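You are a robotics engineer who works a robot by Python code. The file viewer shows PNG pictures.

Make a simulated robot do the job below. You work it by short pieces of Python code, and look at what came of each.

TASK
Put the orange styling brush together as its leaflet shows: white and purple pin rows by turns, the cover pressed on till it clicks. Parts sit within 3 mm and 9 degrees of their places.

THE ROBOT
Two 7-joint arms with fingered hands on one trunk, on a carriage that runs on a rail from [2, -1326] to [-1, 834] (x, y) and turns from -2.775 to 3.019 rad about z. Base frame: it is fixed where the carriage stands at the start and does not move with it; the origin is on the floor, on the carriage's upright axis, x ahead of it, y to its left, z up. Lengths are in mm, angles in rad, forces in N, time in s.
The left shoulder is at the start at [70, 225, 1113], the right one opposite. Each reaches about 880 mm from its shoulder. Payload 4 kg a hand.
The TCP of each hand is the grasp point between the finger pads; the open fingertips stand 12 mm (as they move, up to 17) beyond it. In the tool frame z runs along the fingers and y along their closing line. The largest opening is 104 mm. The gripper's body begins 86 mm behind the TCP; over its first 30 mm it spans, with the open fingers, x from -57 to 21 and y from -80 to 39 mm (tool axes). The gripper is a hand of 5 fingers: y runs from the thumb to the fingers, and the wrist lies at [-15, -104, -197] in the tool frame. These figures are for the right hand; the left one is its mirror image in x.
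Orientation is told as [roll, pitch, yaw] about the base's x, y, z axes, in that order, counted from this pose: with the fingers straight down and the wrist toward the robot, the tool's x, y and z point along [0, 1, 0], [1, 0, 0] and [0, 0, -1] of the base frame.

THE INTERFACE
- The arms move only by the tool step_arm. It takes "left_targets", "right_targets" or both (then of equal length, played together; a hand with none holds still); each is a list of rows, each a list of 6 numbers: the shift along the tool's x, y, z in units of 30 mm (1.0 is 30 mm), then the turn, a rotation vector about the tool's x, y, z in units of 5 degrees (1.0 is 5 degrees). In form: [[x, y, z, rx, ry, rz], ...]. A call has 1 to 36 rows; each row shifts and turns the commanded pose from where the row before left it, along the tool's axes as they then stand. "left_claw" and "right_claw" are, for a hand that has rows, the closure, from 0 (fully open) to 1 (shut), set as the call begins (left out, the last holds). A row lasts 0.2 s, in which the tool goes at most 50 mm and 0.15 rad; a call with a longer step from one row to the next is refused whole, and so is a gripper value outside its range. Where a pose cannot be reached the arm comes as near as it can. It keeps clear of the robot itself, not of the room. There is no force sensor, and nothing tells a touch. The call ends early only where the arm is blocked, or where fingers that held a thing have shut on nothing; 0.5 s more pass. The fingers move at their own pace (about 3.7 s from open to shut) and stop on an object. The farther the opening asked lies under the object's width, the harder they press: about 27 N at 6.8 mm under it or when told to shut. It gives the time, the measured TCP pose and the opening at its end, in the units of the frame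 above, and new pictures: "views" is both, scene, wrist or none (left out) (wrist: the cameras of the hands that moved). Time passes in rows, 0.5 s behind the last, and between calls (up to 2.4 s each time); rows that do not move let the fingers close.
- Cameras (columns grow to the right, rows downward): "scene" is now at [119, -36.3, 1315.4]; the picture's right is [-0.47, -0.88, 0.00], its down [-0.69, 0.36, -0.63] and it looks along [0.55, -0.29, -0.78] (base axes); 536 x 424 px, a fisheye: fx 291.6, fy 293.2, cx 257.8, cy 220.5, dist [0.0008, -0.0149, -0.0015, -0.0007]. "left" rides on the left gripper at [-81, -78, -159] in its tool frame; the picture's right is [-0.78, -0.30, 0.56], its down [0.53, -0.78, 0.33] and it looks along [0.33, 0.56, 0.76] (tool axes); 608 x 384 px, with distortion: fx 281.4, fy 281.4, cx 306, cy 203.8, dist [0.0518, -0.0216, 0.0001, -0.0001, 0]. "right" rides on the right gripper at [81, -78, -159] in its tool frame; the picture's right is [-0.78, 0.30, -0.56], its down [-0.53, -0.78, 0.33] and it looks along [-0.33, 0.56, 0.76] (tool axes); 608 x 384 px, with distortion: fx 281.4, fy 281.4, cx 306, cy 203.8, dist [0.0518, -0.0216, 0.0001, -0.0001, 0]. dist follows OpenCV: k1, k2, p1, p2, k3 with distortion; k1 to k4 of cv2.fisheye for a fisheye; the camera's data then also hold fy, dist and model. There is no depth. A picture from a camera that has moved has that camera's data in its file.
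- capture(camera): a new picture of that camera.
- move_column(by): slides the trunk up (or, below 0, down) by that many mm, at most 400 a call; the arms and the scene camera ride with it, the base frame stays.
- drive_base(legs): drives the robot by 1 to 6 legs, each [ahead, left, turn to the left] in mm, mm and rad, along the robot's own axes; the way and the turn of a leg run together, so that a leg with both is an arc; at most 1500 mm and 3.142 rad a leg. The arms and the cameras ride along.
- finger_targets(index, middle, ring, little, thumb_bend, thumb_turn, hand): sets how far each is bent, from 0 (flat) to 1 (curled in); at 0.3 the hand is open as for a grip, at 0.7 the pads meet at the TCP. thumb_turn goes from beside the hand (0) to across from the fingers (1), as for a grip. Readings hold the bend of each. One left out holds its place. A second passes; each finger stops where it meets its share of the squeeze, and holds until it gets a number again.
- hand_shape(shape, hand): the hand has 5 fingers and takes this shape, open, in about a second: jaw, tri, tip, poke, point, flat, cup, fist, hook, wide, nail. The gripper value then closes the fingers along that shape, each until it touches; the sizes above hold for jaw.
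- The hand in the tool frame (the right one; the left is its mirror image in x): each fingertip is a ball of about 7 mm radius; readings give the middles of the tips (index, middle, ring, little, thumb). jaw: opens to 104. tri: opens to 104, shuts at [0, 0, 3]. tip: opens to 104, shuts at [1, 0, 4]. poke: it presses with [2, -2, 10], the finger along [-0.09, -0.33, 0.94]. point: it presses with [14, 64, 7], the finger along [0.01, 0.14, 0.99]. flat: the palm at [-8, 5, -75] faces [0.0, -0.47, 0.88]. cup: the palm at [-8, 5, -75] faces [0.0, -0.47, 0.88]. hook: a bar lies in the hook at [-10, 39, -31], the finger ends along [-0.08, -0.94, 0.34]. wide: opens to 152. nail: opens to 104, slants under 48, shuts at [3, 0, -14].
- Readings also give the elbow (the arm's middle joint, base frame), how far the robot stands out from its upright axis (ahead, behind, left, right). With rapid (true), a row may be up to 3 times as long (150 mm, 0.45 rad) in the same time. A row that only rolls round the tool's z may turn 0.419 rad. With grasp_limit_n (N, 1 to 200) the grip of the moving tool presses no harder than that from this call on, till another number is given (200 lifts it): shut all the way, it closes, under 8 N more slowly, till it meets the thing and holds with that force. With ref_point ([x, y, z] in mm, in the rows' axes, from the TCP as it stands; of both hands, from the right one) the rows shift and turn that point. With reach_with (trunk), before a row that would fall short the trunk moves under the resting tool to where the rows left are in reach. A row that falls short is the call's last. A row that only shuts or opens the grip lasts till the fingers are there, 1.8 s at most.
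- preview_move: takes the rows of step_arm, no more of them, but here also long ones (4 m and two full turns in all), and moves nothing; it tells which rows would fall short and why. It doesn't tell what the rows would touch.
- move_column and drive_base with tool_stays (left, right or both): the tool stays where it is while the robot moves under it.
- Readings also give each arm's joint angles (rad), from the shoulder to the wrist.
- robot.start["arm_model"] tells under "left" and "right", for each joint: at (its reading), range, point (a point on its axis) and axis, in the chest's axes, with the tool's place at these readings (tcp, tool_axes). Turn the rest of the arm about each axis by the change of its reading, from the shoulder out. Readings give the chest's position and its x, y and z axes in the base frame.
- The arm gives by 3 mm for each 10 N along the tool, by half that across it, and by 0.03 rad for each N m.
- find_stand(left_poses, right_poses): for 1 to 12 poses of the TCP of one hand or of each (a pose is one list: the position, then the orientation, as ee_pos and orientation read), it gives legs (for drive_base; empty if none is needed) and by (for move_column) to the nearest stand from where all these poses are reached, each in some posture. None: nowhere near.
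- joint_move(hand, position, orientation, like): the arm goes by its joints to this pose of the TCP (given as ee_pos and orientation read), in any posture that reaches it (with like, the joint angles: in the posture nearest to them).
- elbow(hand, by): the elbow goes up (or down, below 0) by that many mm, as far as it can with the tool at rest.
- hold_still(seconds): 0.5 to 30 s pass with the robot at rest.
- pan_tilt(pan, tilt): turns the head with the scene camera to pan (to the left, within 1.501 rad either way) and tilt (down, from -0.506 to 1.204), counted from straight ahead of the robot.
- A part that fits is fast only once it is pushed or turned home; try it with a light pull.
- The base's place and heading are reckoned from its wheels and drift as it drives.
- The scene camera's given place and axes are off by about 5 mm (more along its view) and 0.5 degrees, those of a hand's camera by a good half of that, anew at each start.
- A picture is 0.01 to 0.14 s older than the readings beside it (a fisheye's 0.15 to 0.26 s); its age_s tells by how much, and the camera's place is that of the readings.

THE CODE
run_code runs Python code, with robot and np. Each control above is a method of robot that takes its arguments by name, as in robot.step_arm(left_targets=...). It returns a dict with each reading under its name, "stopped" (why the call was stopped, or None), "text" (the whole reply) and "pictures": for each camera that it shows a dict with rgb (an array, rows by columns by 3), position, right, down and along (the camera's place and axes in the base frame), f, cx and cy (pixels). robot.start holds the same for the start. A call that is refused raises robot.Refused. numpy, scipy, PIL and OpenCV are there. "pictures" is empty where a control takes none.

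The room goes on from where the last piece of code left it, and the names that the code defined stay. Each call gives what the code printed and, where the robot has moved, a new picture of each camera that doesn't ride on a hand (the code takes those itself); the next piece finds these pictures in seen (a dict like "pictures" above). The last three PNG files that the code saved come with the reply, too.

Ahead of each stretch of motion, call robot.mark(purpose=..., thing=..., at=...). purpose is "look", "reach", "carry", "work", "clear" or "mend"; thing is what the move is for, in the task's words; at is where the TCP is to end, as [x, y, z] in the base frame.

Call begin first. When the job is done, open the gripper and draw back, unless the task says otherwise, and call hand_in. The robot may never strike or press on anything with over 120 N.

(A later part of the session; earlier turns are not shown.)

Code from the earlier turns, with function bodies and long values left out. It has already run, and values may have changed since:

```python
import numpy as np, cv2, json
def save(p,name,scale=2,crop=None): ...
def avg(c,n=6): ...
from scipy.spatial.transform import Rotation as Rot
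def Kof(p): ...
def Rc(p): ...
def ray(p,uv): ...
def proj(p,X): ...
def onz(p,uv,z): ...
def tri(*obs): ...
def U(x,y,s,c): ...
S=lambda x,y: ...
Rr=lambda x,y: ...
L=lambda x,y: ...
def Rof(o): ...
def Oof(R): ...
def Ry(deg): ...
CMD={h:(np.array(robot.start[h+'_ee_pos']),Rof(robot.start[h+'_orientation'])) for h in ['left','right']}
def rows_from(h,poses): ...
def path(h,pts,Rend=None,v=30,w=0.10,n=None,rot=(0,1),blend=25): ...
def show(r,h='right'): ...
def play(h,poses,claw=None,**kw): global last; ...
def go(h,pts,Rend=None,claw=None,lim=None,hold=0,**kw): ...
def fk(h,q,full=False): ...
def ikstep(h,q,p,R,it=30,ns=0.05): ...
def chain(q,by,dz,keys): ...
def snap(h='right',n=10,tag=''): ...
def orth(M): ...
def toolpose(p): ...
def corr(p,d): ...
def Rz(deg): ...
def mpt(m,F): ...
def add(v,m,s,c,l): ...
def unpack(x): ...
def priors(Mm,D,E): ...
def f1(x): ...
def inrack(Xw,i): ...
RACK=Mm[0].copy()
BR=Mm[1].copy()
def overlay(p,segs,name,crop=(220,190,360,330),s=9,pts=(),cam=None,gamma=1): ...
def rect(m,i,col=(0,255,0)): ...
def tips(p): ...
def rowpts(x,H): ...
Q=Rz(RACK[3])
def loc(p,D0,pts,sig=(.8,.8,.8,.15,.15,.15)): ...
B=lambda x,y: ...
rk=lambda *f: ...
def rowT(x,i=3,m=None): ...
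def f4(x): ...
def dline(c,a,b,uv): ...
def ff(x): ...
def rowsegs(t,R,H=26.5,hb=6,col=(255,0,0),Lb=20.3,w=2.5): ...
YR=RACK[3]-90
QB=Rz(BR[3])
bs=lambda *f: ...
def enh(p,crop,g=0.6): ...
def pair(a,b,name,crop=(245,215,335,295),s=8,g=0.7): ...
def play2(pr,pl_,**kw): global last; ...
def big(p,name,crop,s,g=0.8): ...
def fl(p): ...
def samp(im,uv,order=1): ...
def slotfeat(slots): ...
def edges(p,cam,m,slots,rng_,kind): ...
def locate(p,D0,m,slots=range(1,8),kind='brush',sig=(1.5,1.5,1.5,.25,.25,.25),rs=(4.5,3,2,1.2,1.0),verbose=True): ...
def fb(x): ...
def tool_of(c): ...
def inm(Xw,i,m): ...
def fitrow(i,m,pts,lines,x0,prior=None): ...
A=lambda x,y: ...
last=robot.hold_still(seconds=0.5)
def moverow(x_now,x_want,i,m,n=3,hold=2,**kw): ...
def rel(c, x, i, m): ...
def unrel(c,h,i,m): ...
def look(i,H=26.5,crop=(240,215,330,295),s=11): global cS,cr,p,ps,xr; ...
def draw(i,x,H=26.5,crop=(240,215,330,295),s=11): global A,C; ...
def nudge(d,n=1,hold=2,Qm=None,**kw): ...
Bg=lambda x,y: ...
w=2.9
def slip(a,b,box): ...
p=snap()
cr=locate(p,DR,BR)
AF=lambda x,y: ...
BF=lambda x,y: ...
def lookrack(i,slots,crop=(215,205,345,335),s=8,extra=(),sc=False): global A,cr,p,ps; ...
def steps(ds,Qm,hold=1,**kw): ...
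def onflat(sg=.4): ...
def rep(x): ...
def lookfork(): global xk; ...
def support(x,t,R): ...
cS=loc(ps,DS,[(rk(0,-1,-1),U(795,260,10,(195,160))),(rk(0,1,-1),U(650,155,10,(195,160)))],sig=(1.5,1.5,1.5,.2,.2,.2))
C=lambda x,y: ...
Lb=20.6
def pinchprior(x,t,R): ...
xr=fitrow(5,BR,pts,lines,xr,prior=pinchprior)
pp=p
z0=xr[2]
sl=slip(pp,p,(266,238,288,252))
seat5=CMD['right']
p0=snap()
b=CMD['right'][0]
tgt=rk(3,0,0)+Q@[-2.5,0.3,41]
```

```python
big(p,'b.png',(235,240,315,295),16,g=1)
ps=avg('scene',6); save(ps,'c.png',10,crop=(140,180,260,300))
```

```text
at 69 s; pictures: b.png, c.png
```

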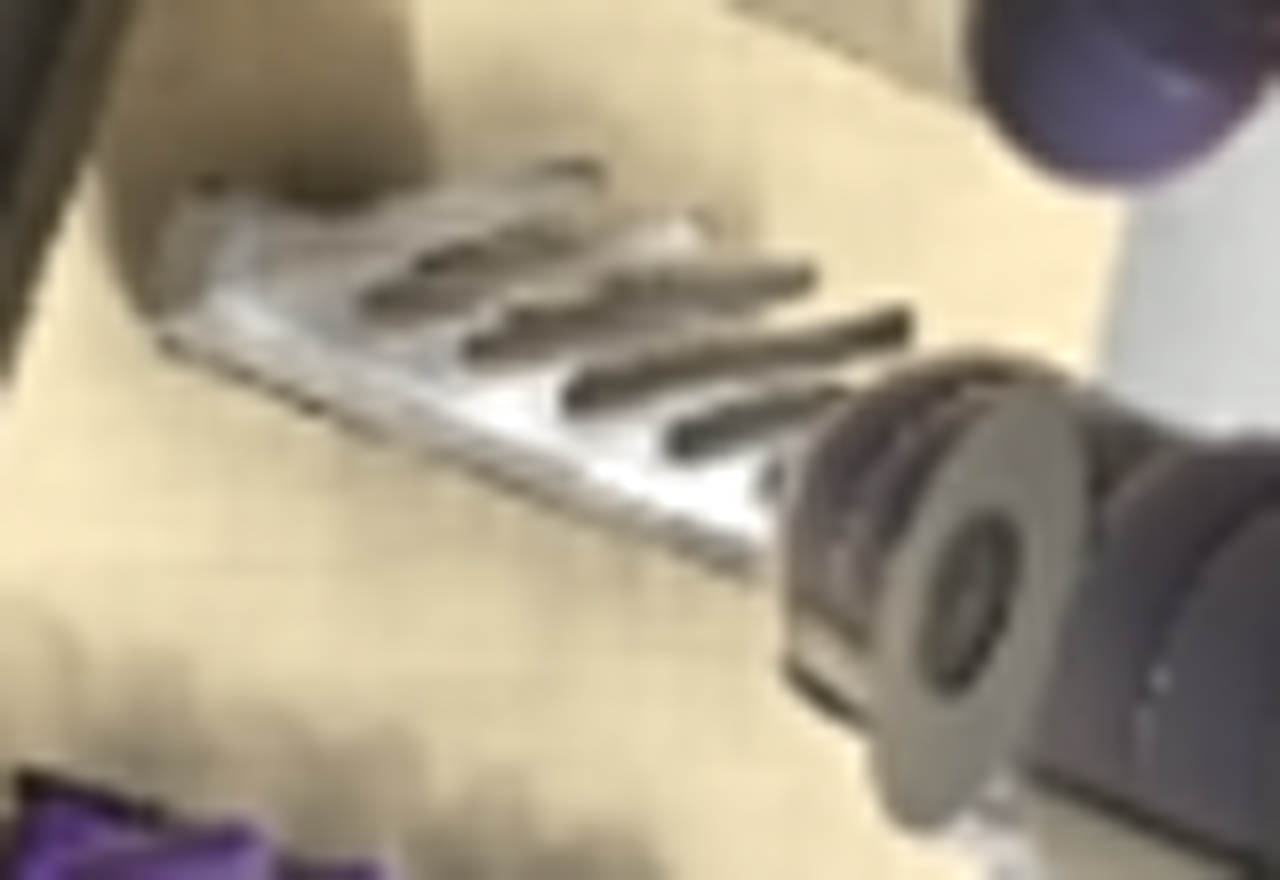

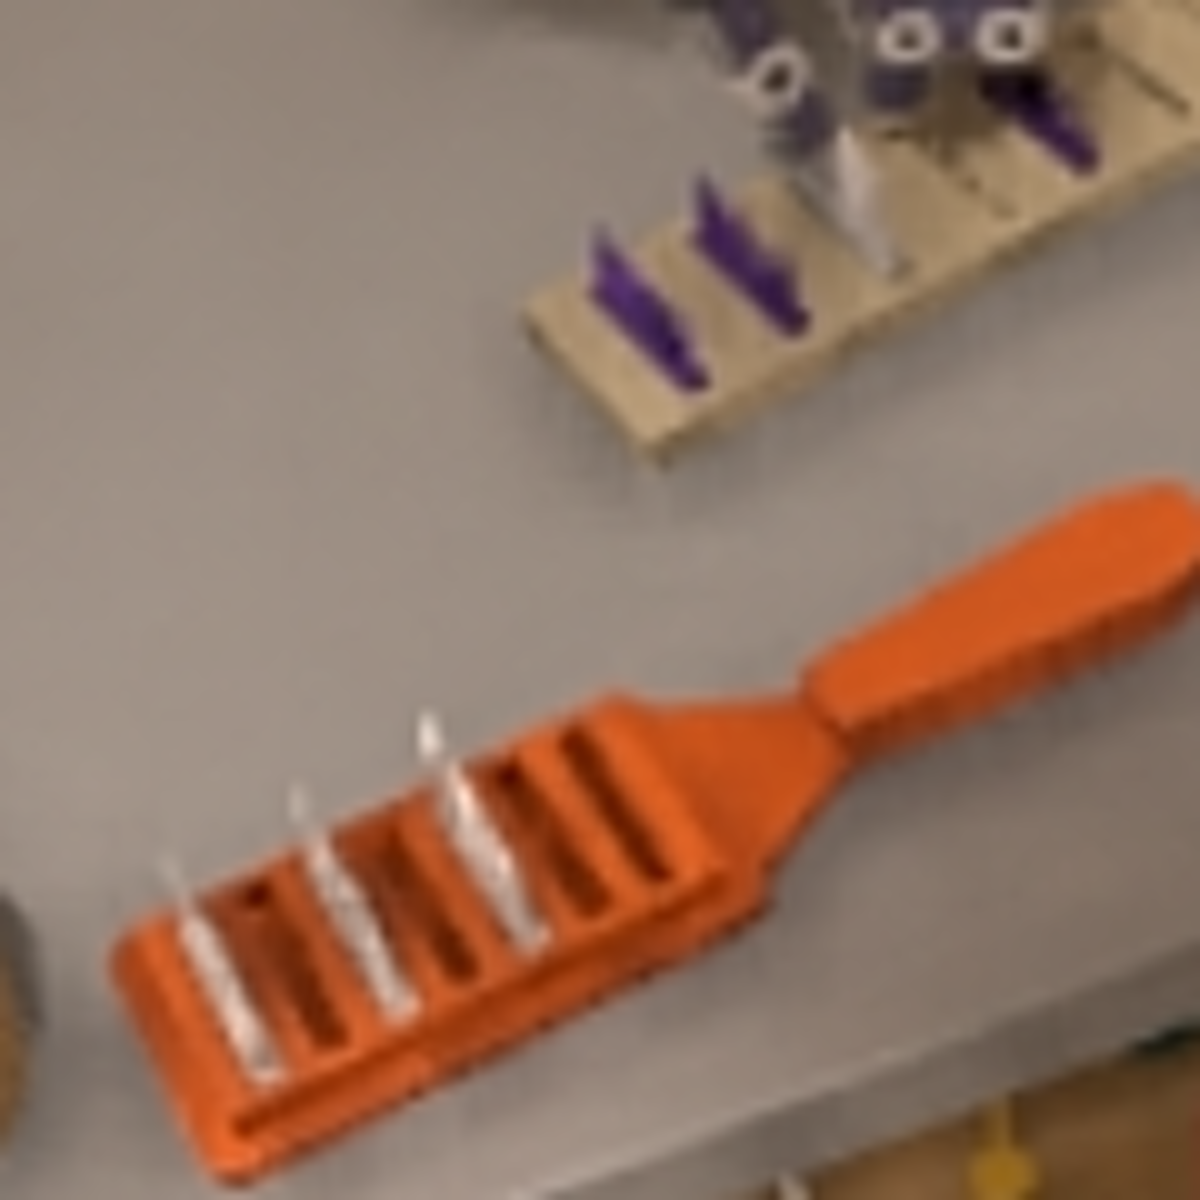

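```python
B2=lambda x,y:U(x,y,16,(235,240))
pts=[(cr,(18-6*k,0,26.5),B2(*xy),.4) for k,xy in enumerate([(590,175),(695,224),(802,273),(900,322)])]+[(cr,(Lb,w,0),B2(200,300),.7)]
lines=[(cr,(0,0,0),(0,0,26),B2(610,390),.4),(cr,(-6,0,0),(-6,0,26),B2(710,432),.4)]
x3=fitrow(3,RACK,pts,lines,[0,0,2,0,-5,0],prior=lambda x,t,R:np.array([(x[0]-1)/.8,x[1]/.5,x[3]/3,x[5]/1.5,((t+R@[-Lb,0,0])[2]-RACK[2])/.4]))
pit=float(np.clip(x3[4],-8,0))
Rg=Rot.from_rotvec(Q@[0,np.radians(pit),0]).as_matrix()@Ry(YR-7)
r=go('right',[CMD['right'][0]+Q@[-1.2,0.2,-18]],Rg,n=3)
r=play('right',[CMD['right']],claw=1.0,grasp_limit_n=4)
p0=snap()
robot.mark(purpose="carry", thing="fourth white pin row", at=(bs(7,0,0)+[-4,0,20]).tolist())
r=nudge([0,0,12],n=2,hold=0,Qm=Q)
p=snap(); pair(p0,p,'a.png')
```

```text
row [ 1.73 -0.35  2.58 -0.32 -7.32  0.85] sd [0.6  0.39 0.47 0.72 0.94 0.87] 
 res [-0.7  -0.63  0.09 -0.07  0.04  0.25  0.9   0.34 -0.17  0.15 -0.1  -0.27  0.91 -0.7  -0.11  0.56 -0.11] 
 bottom ends [22.83 -0.07 -0.76] [-17.84  -0.67  -5.98]
right t 69.7 stop None pos [607.9, -187.0, 886.0] ori [  6.93   1.15 -82.68] err [ 0.76 -0.1   1.97] gap 7.2 tips [0.9, 11.9, 4.1] [0.1, -12.6, 2.9]
right t 70.7 stop None pos [607.9, -186.7, 886.1] ori [  6.88   1.15 -82.68] err [0.76 0.2  2.07] gap 0.1 tips [2.1, 5.1, 4.0] [0.5, -7.0, 3.2]
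right t 71.5 stop None pos [606.7, -186.5, 896.0] ori [  7.22   0.69 -82.74] err [-0.44  0.4  -0.03] gap 0.1 tips [2.1, 5.1, 4.0] [0.5, -7.0, 3.2]
at 72 s; pictures: scene, a.png
```

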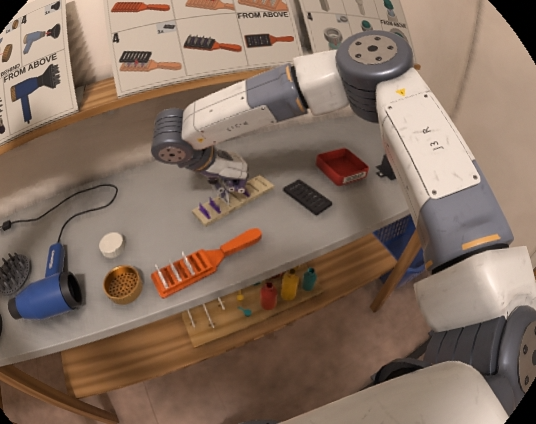

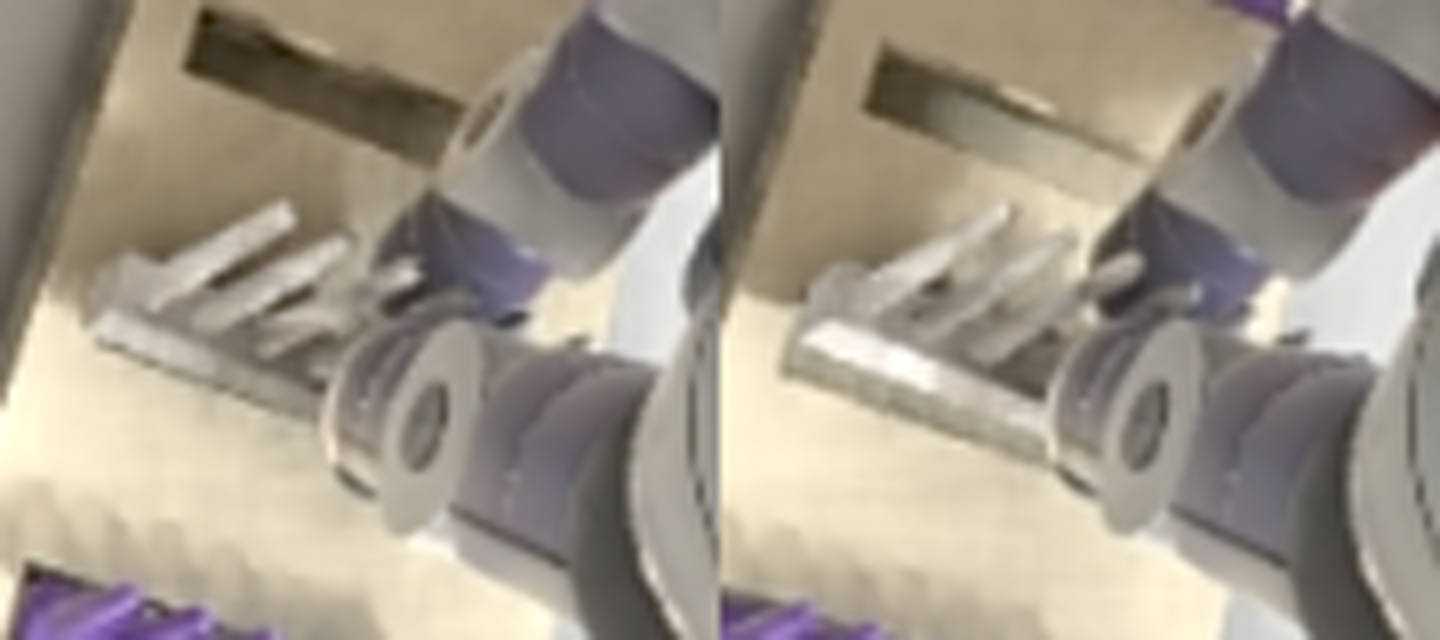

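```python
b=CMD['right'][0]; tgt=seat5[0]+QB@[0,-28.3,13]
Rt_=Rot.from_rotvec(QB@[np.radians(-4.5),0,0]).as_matrix()@Ry(-89)
r=go('right',[b+Q@[-60,0,14],tgt+QB@[14,-20,8],tgt],Rt_,v=28,rot=(0.1,0.9),blend=25,hold=2)
look(7); big(p,'b.png',(245,230,325,285),16); print(last['right_fingertips'])
```

```text
right t 74.0 stop None pos [469.6, -81.9, 899.6] ori [  0.69  -4.35 -88.98] err [0.65 0.61 1.28] gap 0.1 tips [2.1, 5.1, 4.0] [0.5, -7.0, 3.2]
locate n 108 med px 0.18 [-0.46 -1.71 -0.26  0.12  0.05 -0.04]
locate n 91 med px 0.2 [ 0.79  0.39 -0.29 -0.21  0.13 -0.06]
row if fixed in hand [-0.24  1.24 12.2   2.79  1.84 -1.85] bottom ends [20.06  0.87  5.55] [-20.9    2.19   6.86] tool-cmd [ 3.14 -0.14  1.47]
[[2.1, 5.1, 4.0], [-9.2, -4.4, -52.3], [-25.4, -5.8, -60.7], [-37.6, -6.8, -66.1], [0.5, -7.0, 3.2]]
at 74 s; pictures: scene, a.png, b.png
```

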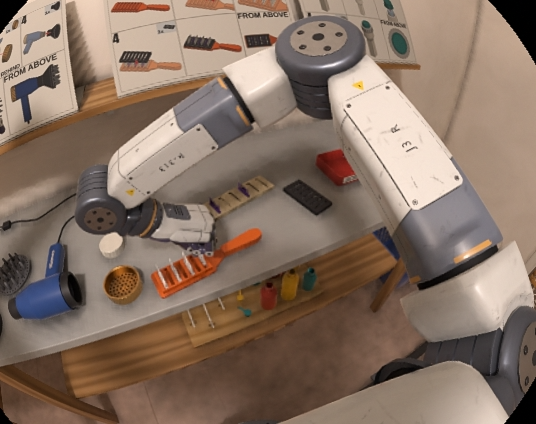

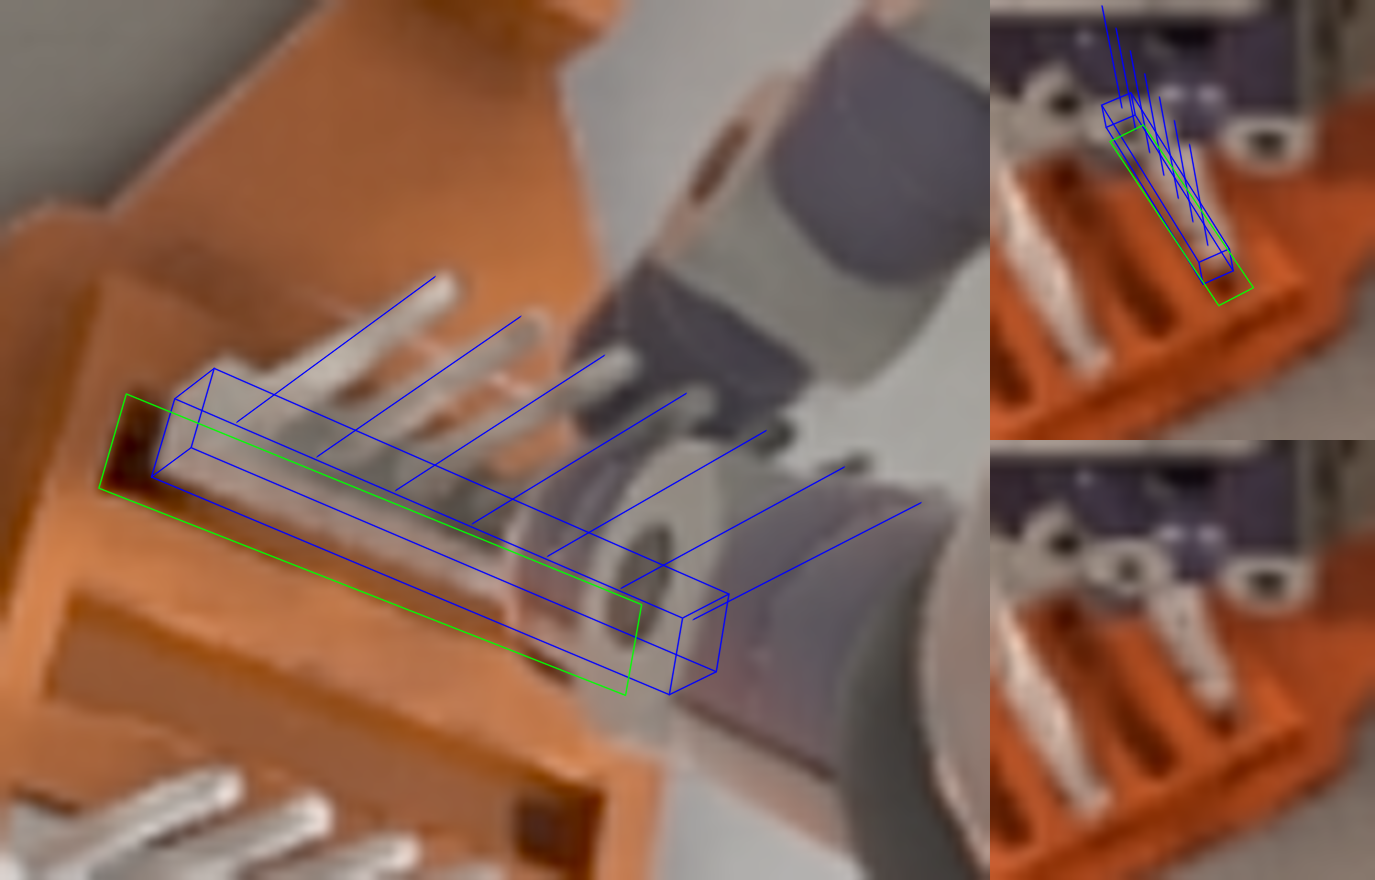

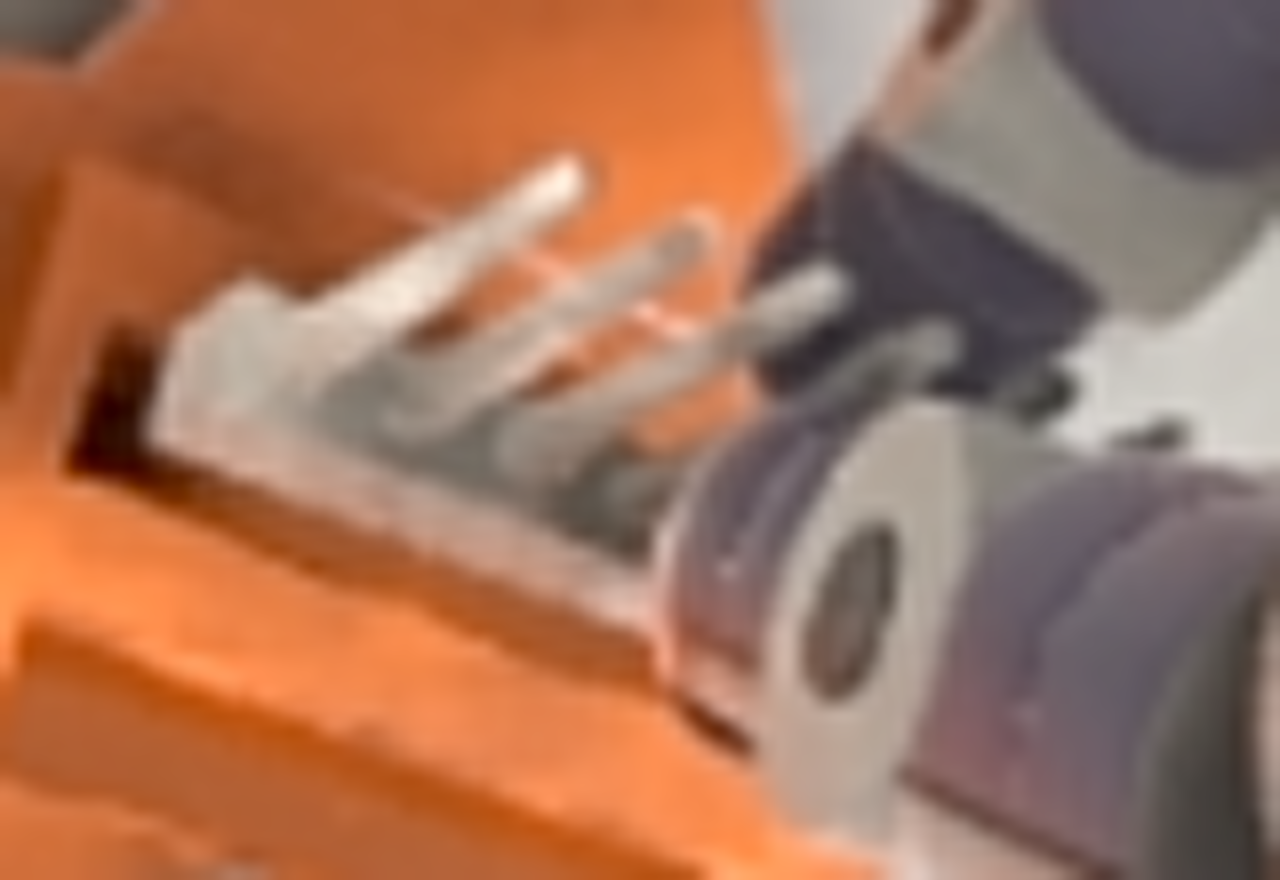

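```python
pts=[(cr,(18-6*k,0,26.5),Bg(*xy),.3) for k,xy in enumerate([(567,178),(697,237),(826,287),(940,342),(1054,394),(1170,440)])]
pts+=[(cr,(Lb,w,-6),Bg(142,440),.5),(cr,(Lb,-w,0),Bg(245,274),.6),(cS,(-Lb,0,-6),C(1224,706),.35)]
lines=[(cr,(20,w,-6),(-20,w,-6),Bg(*xy),.3) for xy in [(260,488),(610,628)]]
lines+=[(cr,(18,0,0),(18,0,26),Bg(370,315),.3),(cr,(12,0,0),(12,0,26),Bg(510,357),.3),(cr,(6,0,0),(6,0,26),Bg(630,398),.3)]
lines+=[(cS,(20,w,-6),(-20,w,-6),C(1172,660),.35),(cS,(-18,-1.3,0),(-18,-1.3,26),C(1212,620),.35)]
xr=fitrow(7,BR,pts,lines,xr,prior=pinchprior); held=rel(cr,xr,7,BR)
if np.abs(xr[3:]).max()<9 and 9<xr[2]<16:
    r=moverow(xr,[0.2,0.3,6.8,min(xr[3],2.5),0,0],7,BR,n=2); look(7)
```

```text
row [-0.12  1.05 13.85  0.47  1.19  0.  ] sd [0.43 0.3  0.66 0.4  0.68 0.56] 
 res [ 0.86  0.76  0.04 -0.17 -1.24  0.51 -0.03 -0.12  0.58 -0.38  0.19  0.38  1.23  0.8  -0.29  1.61 -0.55  0.81 -0.1   0.61  0.77  1.55  0.36 -0.63  2.12  1.92] 
 bottom ends [20.25  1.1   7.42] [-20.74   1.09   8.28]
right t 74.9 stop None pos [469.7, -83.2, 891.7] ori [  1.55  -4.18 -89.04] err [0.73 0.07 0.54] gap 0.1 tips [2.1, 5.1, 4.0] [0.5, -7.0, 3.2]
locate n 104 med px 0.2 [-0.11 -0.43 -0.15  0.28 -0.    0.1 ]
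locate n 81 med px 0.18 [ 0.76  0.44 -0.26 -0.14  0.1  -0.25]
row if fixed in hand [-0.2   0.32  7.52  0.32  0.04 -0.07] bottom ends [20.3   0.33  1.51] [-20.7    0.38   1.54] tool-cmd [ 2.72 -0.13  2.26]
at 75 s; pictures: scene, a.png
```

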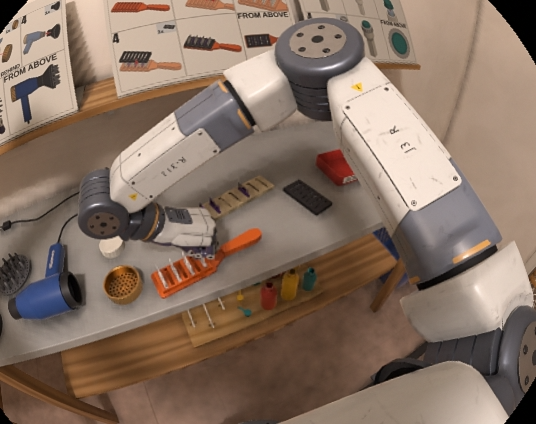

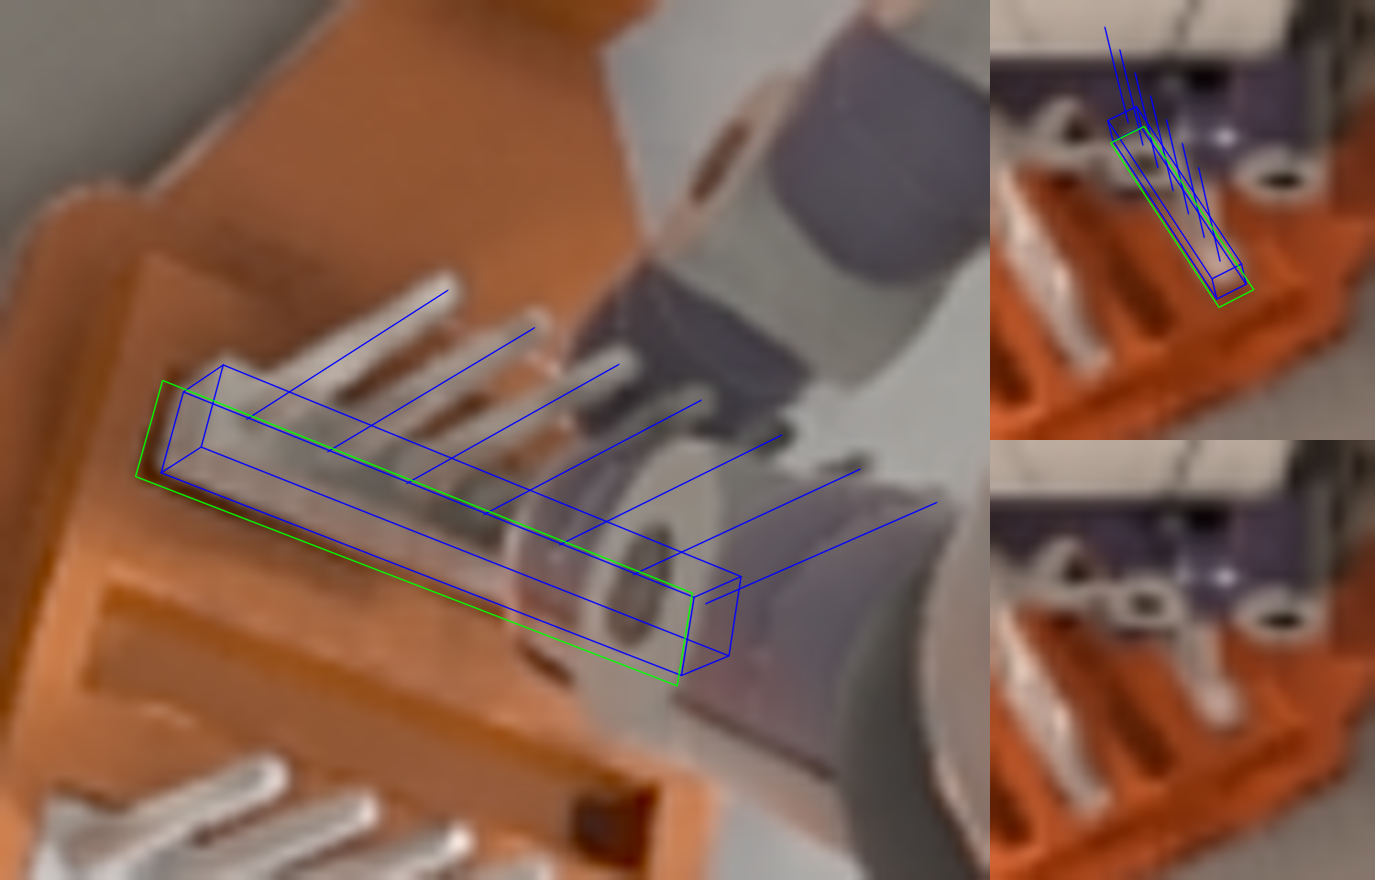

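```python
pp=p; z0=xr[2]
r=nudge([0.1,-0.25,-4.2],n=2,hold=0); look(7); sl=slip(pp,p,(266,238,288,252)); print(sl)
if z0-xr[2]>3.4 and np.abs(sl).max()<.9:
    r=nudge([0,0,-(xr[2]+0.9)],n=2,hold=0); look(7); print(slip(pp,p,(266,238,288,252)))
```

```text
right t 75.7 stop None pos [469.9, -83.7, 888.5] ori [  1.55  -4.18 -88.92] err [ 0.8  -0.2   1.54] gap 0.1 tips [2.1, 5.1, 4.0] [0.5, -7.0, 3.2]
locate n 88 med px 0.17 [-0.23 -0.89 -0.05  0.1   0.01 -0.02]
locate n 74 med px 0.2 [ 0.93  0.39 -0.57 -0.17  0.11 -0.15]
row if fixed in hand [ 0.06 -0.17  2.63  0.52  0.13  0.03] bottom ends [20.55 -0.11 -3.42] [-20.45  -0.12  -3.33] tool-cmd [ 2.95 -0.41  1.57]
[ 0.45 -0.45]
right t 76.3 stop None pos [469.5, -83.8, 883.8] ori [  1.55  -4.18 -88.92] err [ 0.4  -0.3   0.37] gap 0.1 tips [2.1, 5.1, 4.0] [0.5, -7.0, 3.2]
locate n 80 med px 0.2 [-0.38 -1.48  0.69  0.03  0.18 -0.01]
locate n 81 med px 0.13 [-0.39 -0.65  0.44  0.23 -0.09  0.08]
row if fixed in hand [-0.82 -0.99 -1.58  0.44  0.24 -0.13] bottom ends [19.65 -0.99 -7.67] [-21.35  -0.9   -7.5 ] tool-cmd [ 2.24 -1.32  0.89]
[ 0.55 -0.35]
at 76 s; pictures: scene, a.png
```

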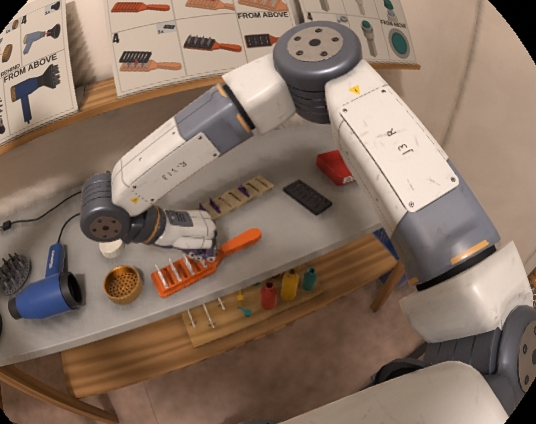

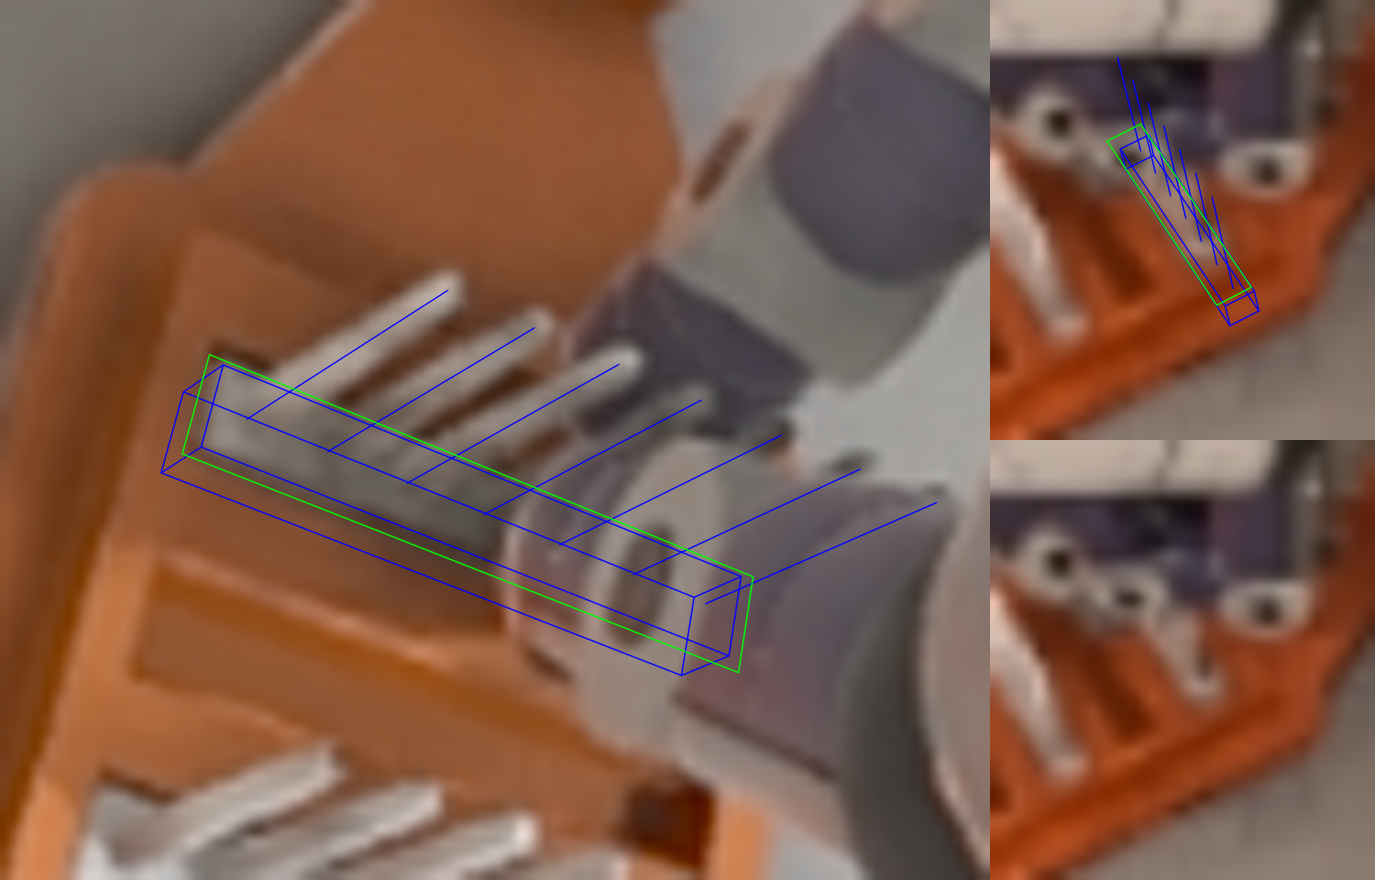

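```python
robot.mark(purpose="clear", thing="fourth white pin row", at=(CMD['right'][0]+[0,0,24]).tolist())
r=play('right',[CMD['right']],claw=0.915)
p0=snap(); big(p0,'b.png',(235,215,345,325),6)
def RR(Qm,roll=0,pitch=0,yaw=0): return Qm@Rot.from_euler('zxy',[yaw,roll,pitch],degrees=True).as_matrix()@Ry(-90)
PC=np.array([1,-0.7,3.7]); RP=RR(Q,-3.5,-18,-7)
def ptarget(i,dz=0): return rk(i,0,0)+Q@[-15,0.3,12.8+dz]-RP@PC
b=CMD['right'][0]; tgt=ptarget(5,17)-Q@[1,-0.8,1.2]
robot.mark(purpose="reach", thing="first purple pin row", at=ptarget(5).tolist())
ps_=path('right',[b+[0,0,30],(b+tgt)/2+[0,0,28],tgt],RP,v=30,blend=14,rot=(0.15,1)); ps_+=[ps_[-1]]
pv=robot.preview_move(right_targets=rows_from('right',ps_))['text']; print(pv.split('\n')[0])
if 'short' not in pv:
    r=play('right',ps_)
    lookrack(5,[3,4,5,6,7],extra=rowsegs(*rowT(np.zeros(6),5),H=18.5,col=(255,255,0)),s=7)
    t,Rt=tool_of(cr); print('pinch',inm(t+Rt@PC,5,RACK),r['right_joint angles'],r['chest position'])
```

```text
right t 77.7 stop None pos [469.4, -83.9, 884.0] ori [  1.55  -4.18 -89.04] err [ 0.3  -0.4   0.57] gap 8.9 tips [1.1, 11.7, 3.8] [0.1, -13.5, 3.6]
every row is in reach
right t 80.4 stop None pos [607.0, -243.9, 893.2] ori [ 18.05  -0.86 -83.37] err [0.04 0.58 0.36] gap 8.7 tips [1.1, 11.7, 3.8] [0.1, -13.5, 3.6]
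locate n 143 med px 0.2 [-0.29  0.78  0.28  0.47 -0.06  0.05]
tool-cmd [ 0.46 -0.35  0.87] tips [-17.05 -11.56  29.66 -14.74  13.55  29.02]
pinch [-15.54   0.75  29.47] [1.948, 0.536, -2.206, 1.737, -1.901, 1.532, -0.394] [0.5, 0.1, 1111.9]
at 80 s; pictures: scene, b.png, a.png
```

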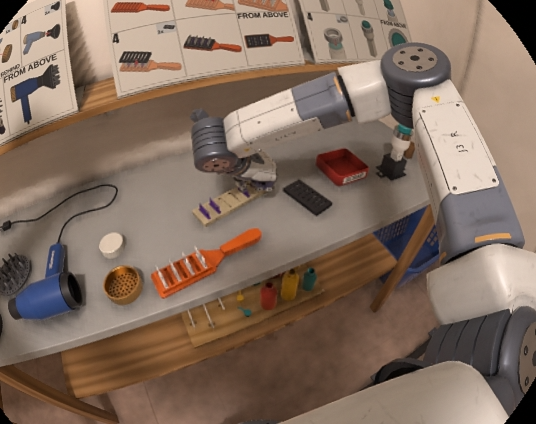

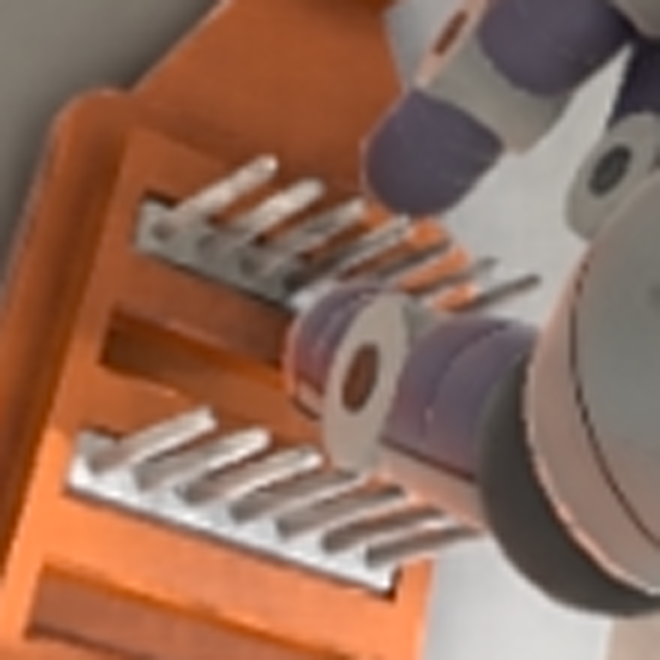

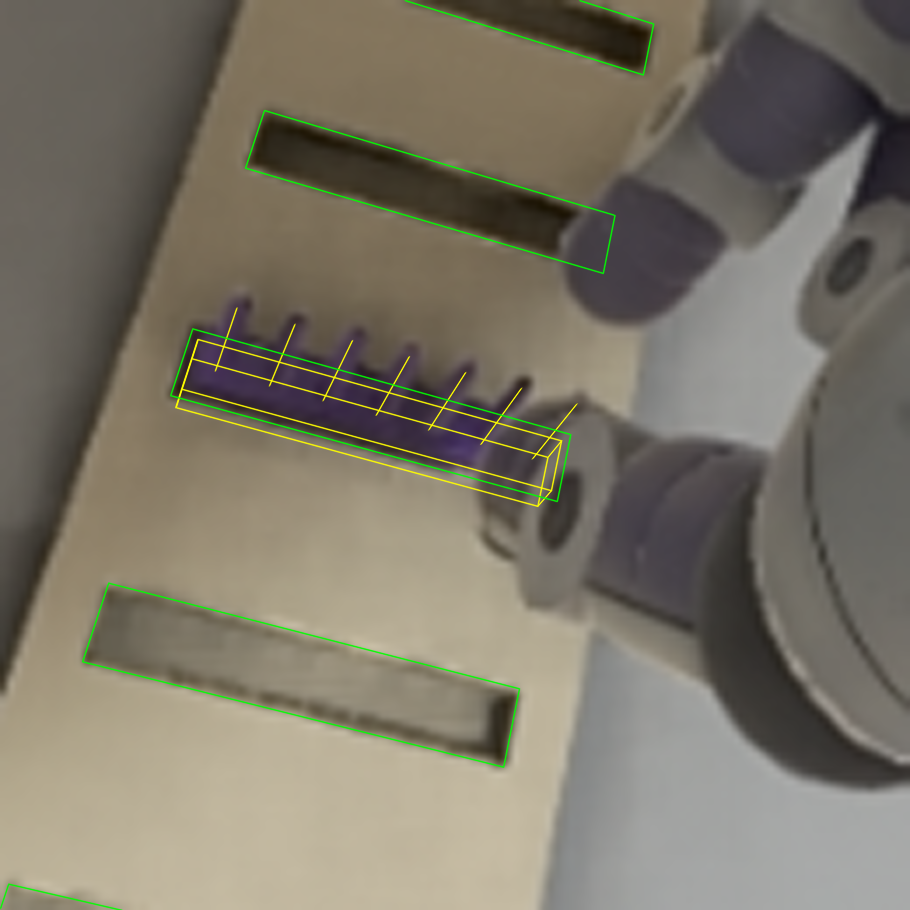

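```python
d=np.array([-14.6,0.2,12.6])-inm(t+Rt@PC,5,RACK)
r=nudge(d,n=2,hold=0,Qm=Q)
r=play('right',[CMD['right']],claw=1.0,grasp_limit_n=4)
lookrack(5,[3,4,6,7],extra=rowsegs(*rowT(np.zeros(6),5),H=19,col=(255,255,0)),crop=(235,215,335,295),s=10)
t,Rt=tool_of(cr); print('pinch',inm(t+Rt@PC,5,RACK)); held=rel(cr,np.zeros(6),5,RACK); held0=held; p0=p
robot.mark(purpose="carry", thing="first purple pin row", at=(bs(6,0,0)+QB@[-33,0,23]).tolist())
r=nudge([0,0,4.5],n=1,hold=0,Qm=Q)
p=snap(); pair(p0,p,'b.png',crop=(235,215,325,295))
```

```text
right t 81.3 stop None pos [608.8, -245.3, 875.9] ori [ 18.05  -0.86 -83.37] err [ 0.79 -0.52 -0.07] gap 8.7 tips [1.1, 11.7, 3.8] [0.1, -13.5, 3.6]
right t 82.3 stop None pos [607.5, -244.2, 876.6] ori [ 18.05  -0.86 -83.37] err [-0.51  0.58  0.63] gap 0.1 tips [0.8, 6.5, 4.6] [-0.2, -6.4, 3.0]
locate n 124 med px 0.21 [-0.03  2.33  0.8   0.63  0.05  0.07]
tool-cmd [ 1.43 -0.69  0.63] tips [-14.49  -7.32  11.61 -14.23   5.68  12.51]
pinch [-13.64  -0.15  12.36]
right t 82.9 stop None pos [609.2, -244.2, 880.3] ori [ 18.05  -0.86 -83.37] err [ 1.19  0.58 -0.17] gap 0.1 tips [0.7, 5.4, 4.0] [0.1, -6.3, 3.9]
at 83 s; pictures: scene, a.png, b.png
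```

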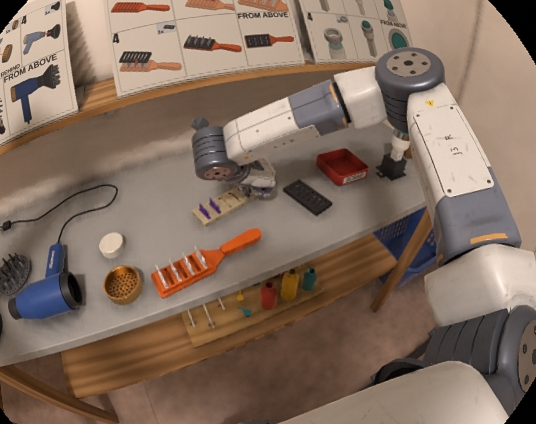

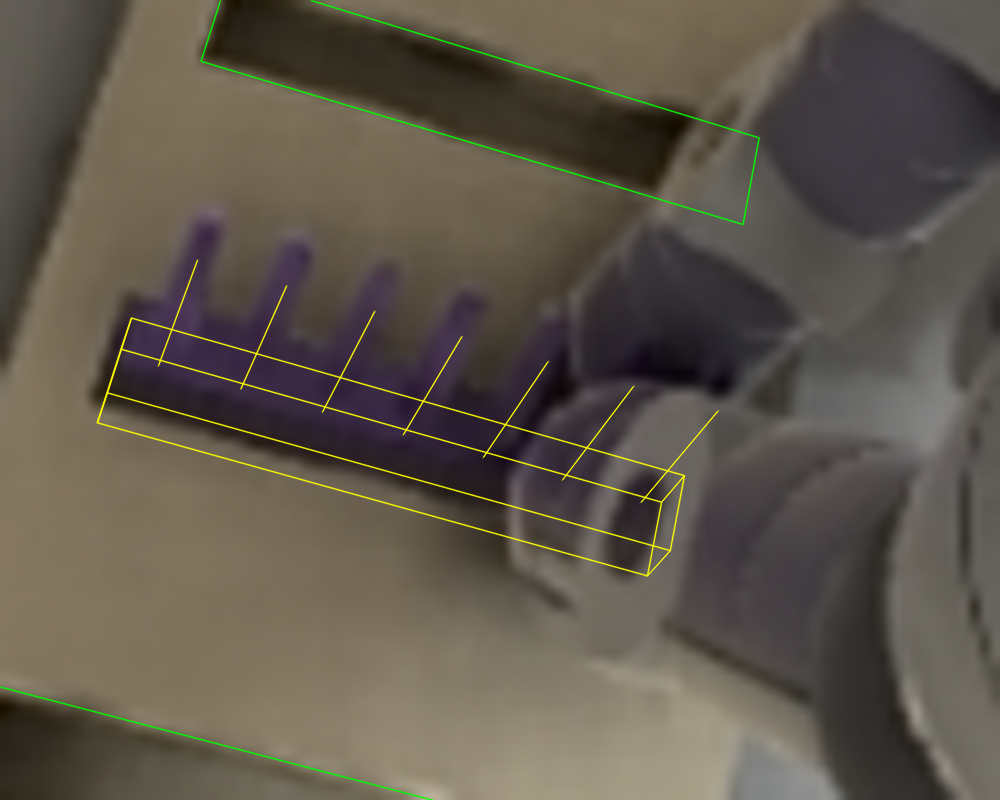

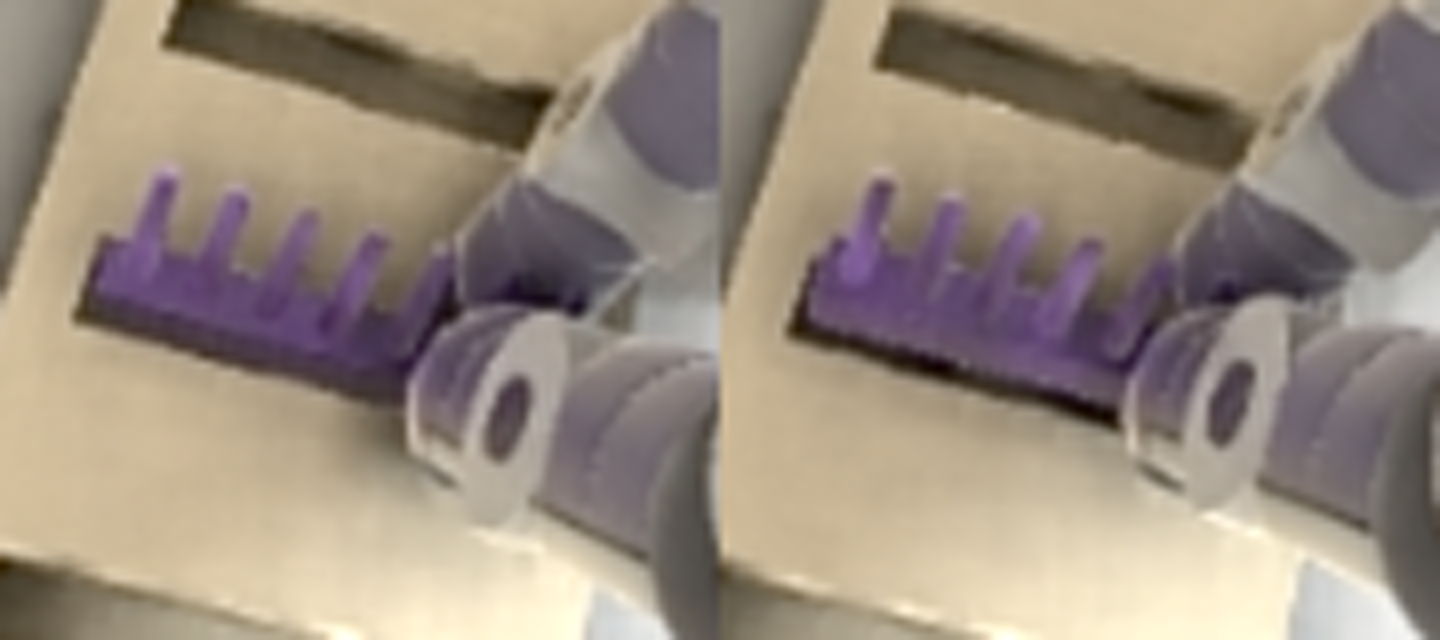

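```python
def cmd_for(x,i,h,off=(3,-0.8,1.3)):
    t,R=rowT(np.array(x,float),i,BR); Rcam=R@h[1].T; c={'position':t-Rcam@h[0]}; c['right'],c['down'],c['along']=Rcam.T
    tt,Rt=tool_of(c); return tt-off,Rt
held=rel(cr,np.array([0.2,-0.9,0.3,4,0,0]),5,RACK)
tgt,Rt_=cmd_for([-17.5,0,14,0,7,0],6,held); b=CMD['right'][0]
ps_=path('right',[b+[0,0,18],tgt+QB@[25,-45,34],tgt+[0,0,32],tgt],Rt_,v=26,rot=(0.12,0.8),blend=10); ps_+=[ps_[-1]]*2
pv=robot.preview_move(right_targets=rows_from('right',ps_))['text']; print(len(ps_),pv.split('\n')[0],tgt,np.degrees(Oof(Rt_)),[QB.T@(x[0]-tgt) for x in ps_[-8:-2]])
if 'short' not in pv:
    r=play('right',ps_)
    look(6,H=19,crop=(230,210,330,295),s=10); big(p,'b.png',(235,225,315,280),16); print(r['right_joint angles'])
```

```text
17 every row is in reach [437.93 -73.   894.03] [ 11.78  -6.22 -88.31] [array([ 26.84, -46.84,  33.21]), array([ 15.42, -27.75,  33.23]), array([  5.74, -10.33,  32.46]), array([ 0.24, -0.44, 22.35]), array([0.  , 0.  , 9.04]), array([0., 0., 0.])]
right t 86.3 stop None pos [437.6, -72.8, 894.0] ori [ 11.63  -6.07 -88.06] err [-0.33  0.2  -0.03] gap 0.1 tips [0.7, 5.4, 4.0] [0.1, -6.3, 3.9]
locate n 104 med px 0.23 [-0.24 -0.63  0.68  0.12  0.05  0.03]
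locate n 32 med px 0.14 [-0.09 -0.73 -0.01  0.33 -0.03  0.04]
row if fixed in hand [-19.17   0.1   13.01   0.14   7.09   0.15] bottom ends [0.43 0.16 4.53] [-40.26   0.06   9.58] tool-cmd [ 1.36 -1.02  0.33]
[1.955, 0.065, -2.058, 1.908, -1.429, 1.799, 0.15]
at 86 s; pictures: scene, a.png, b.png
```

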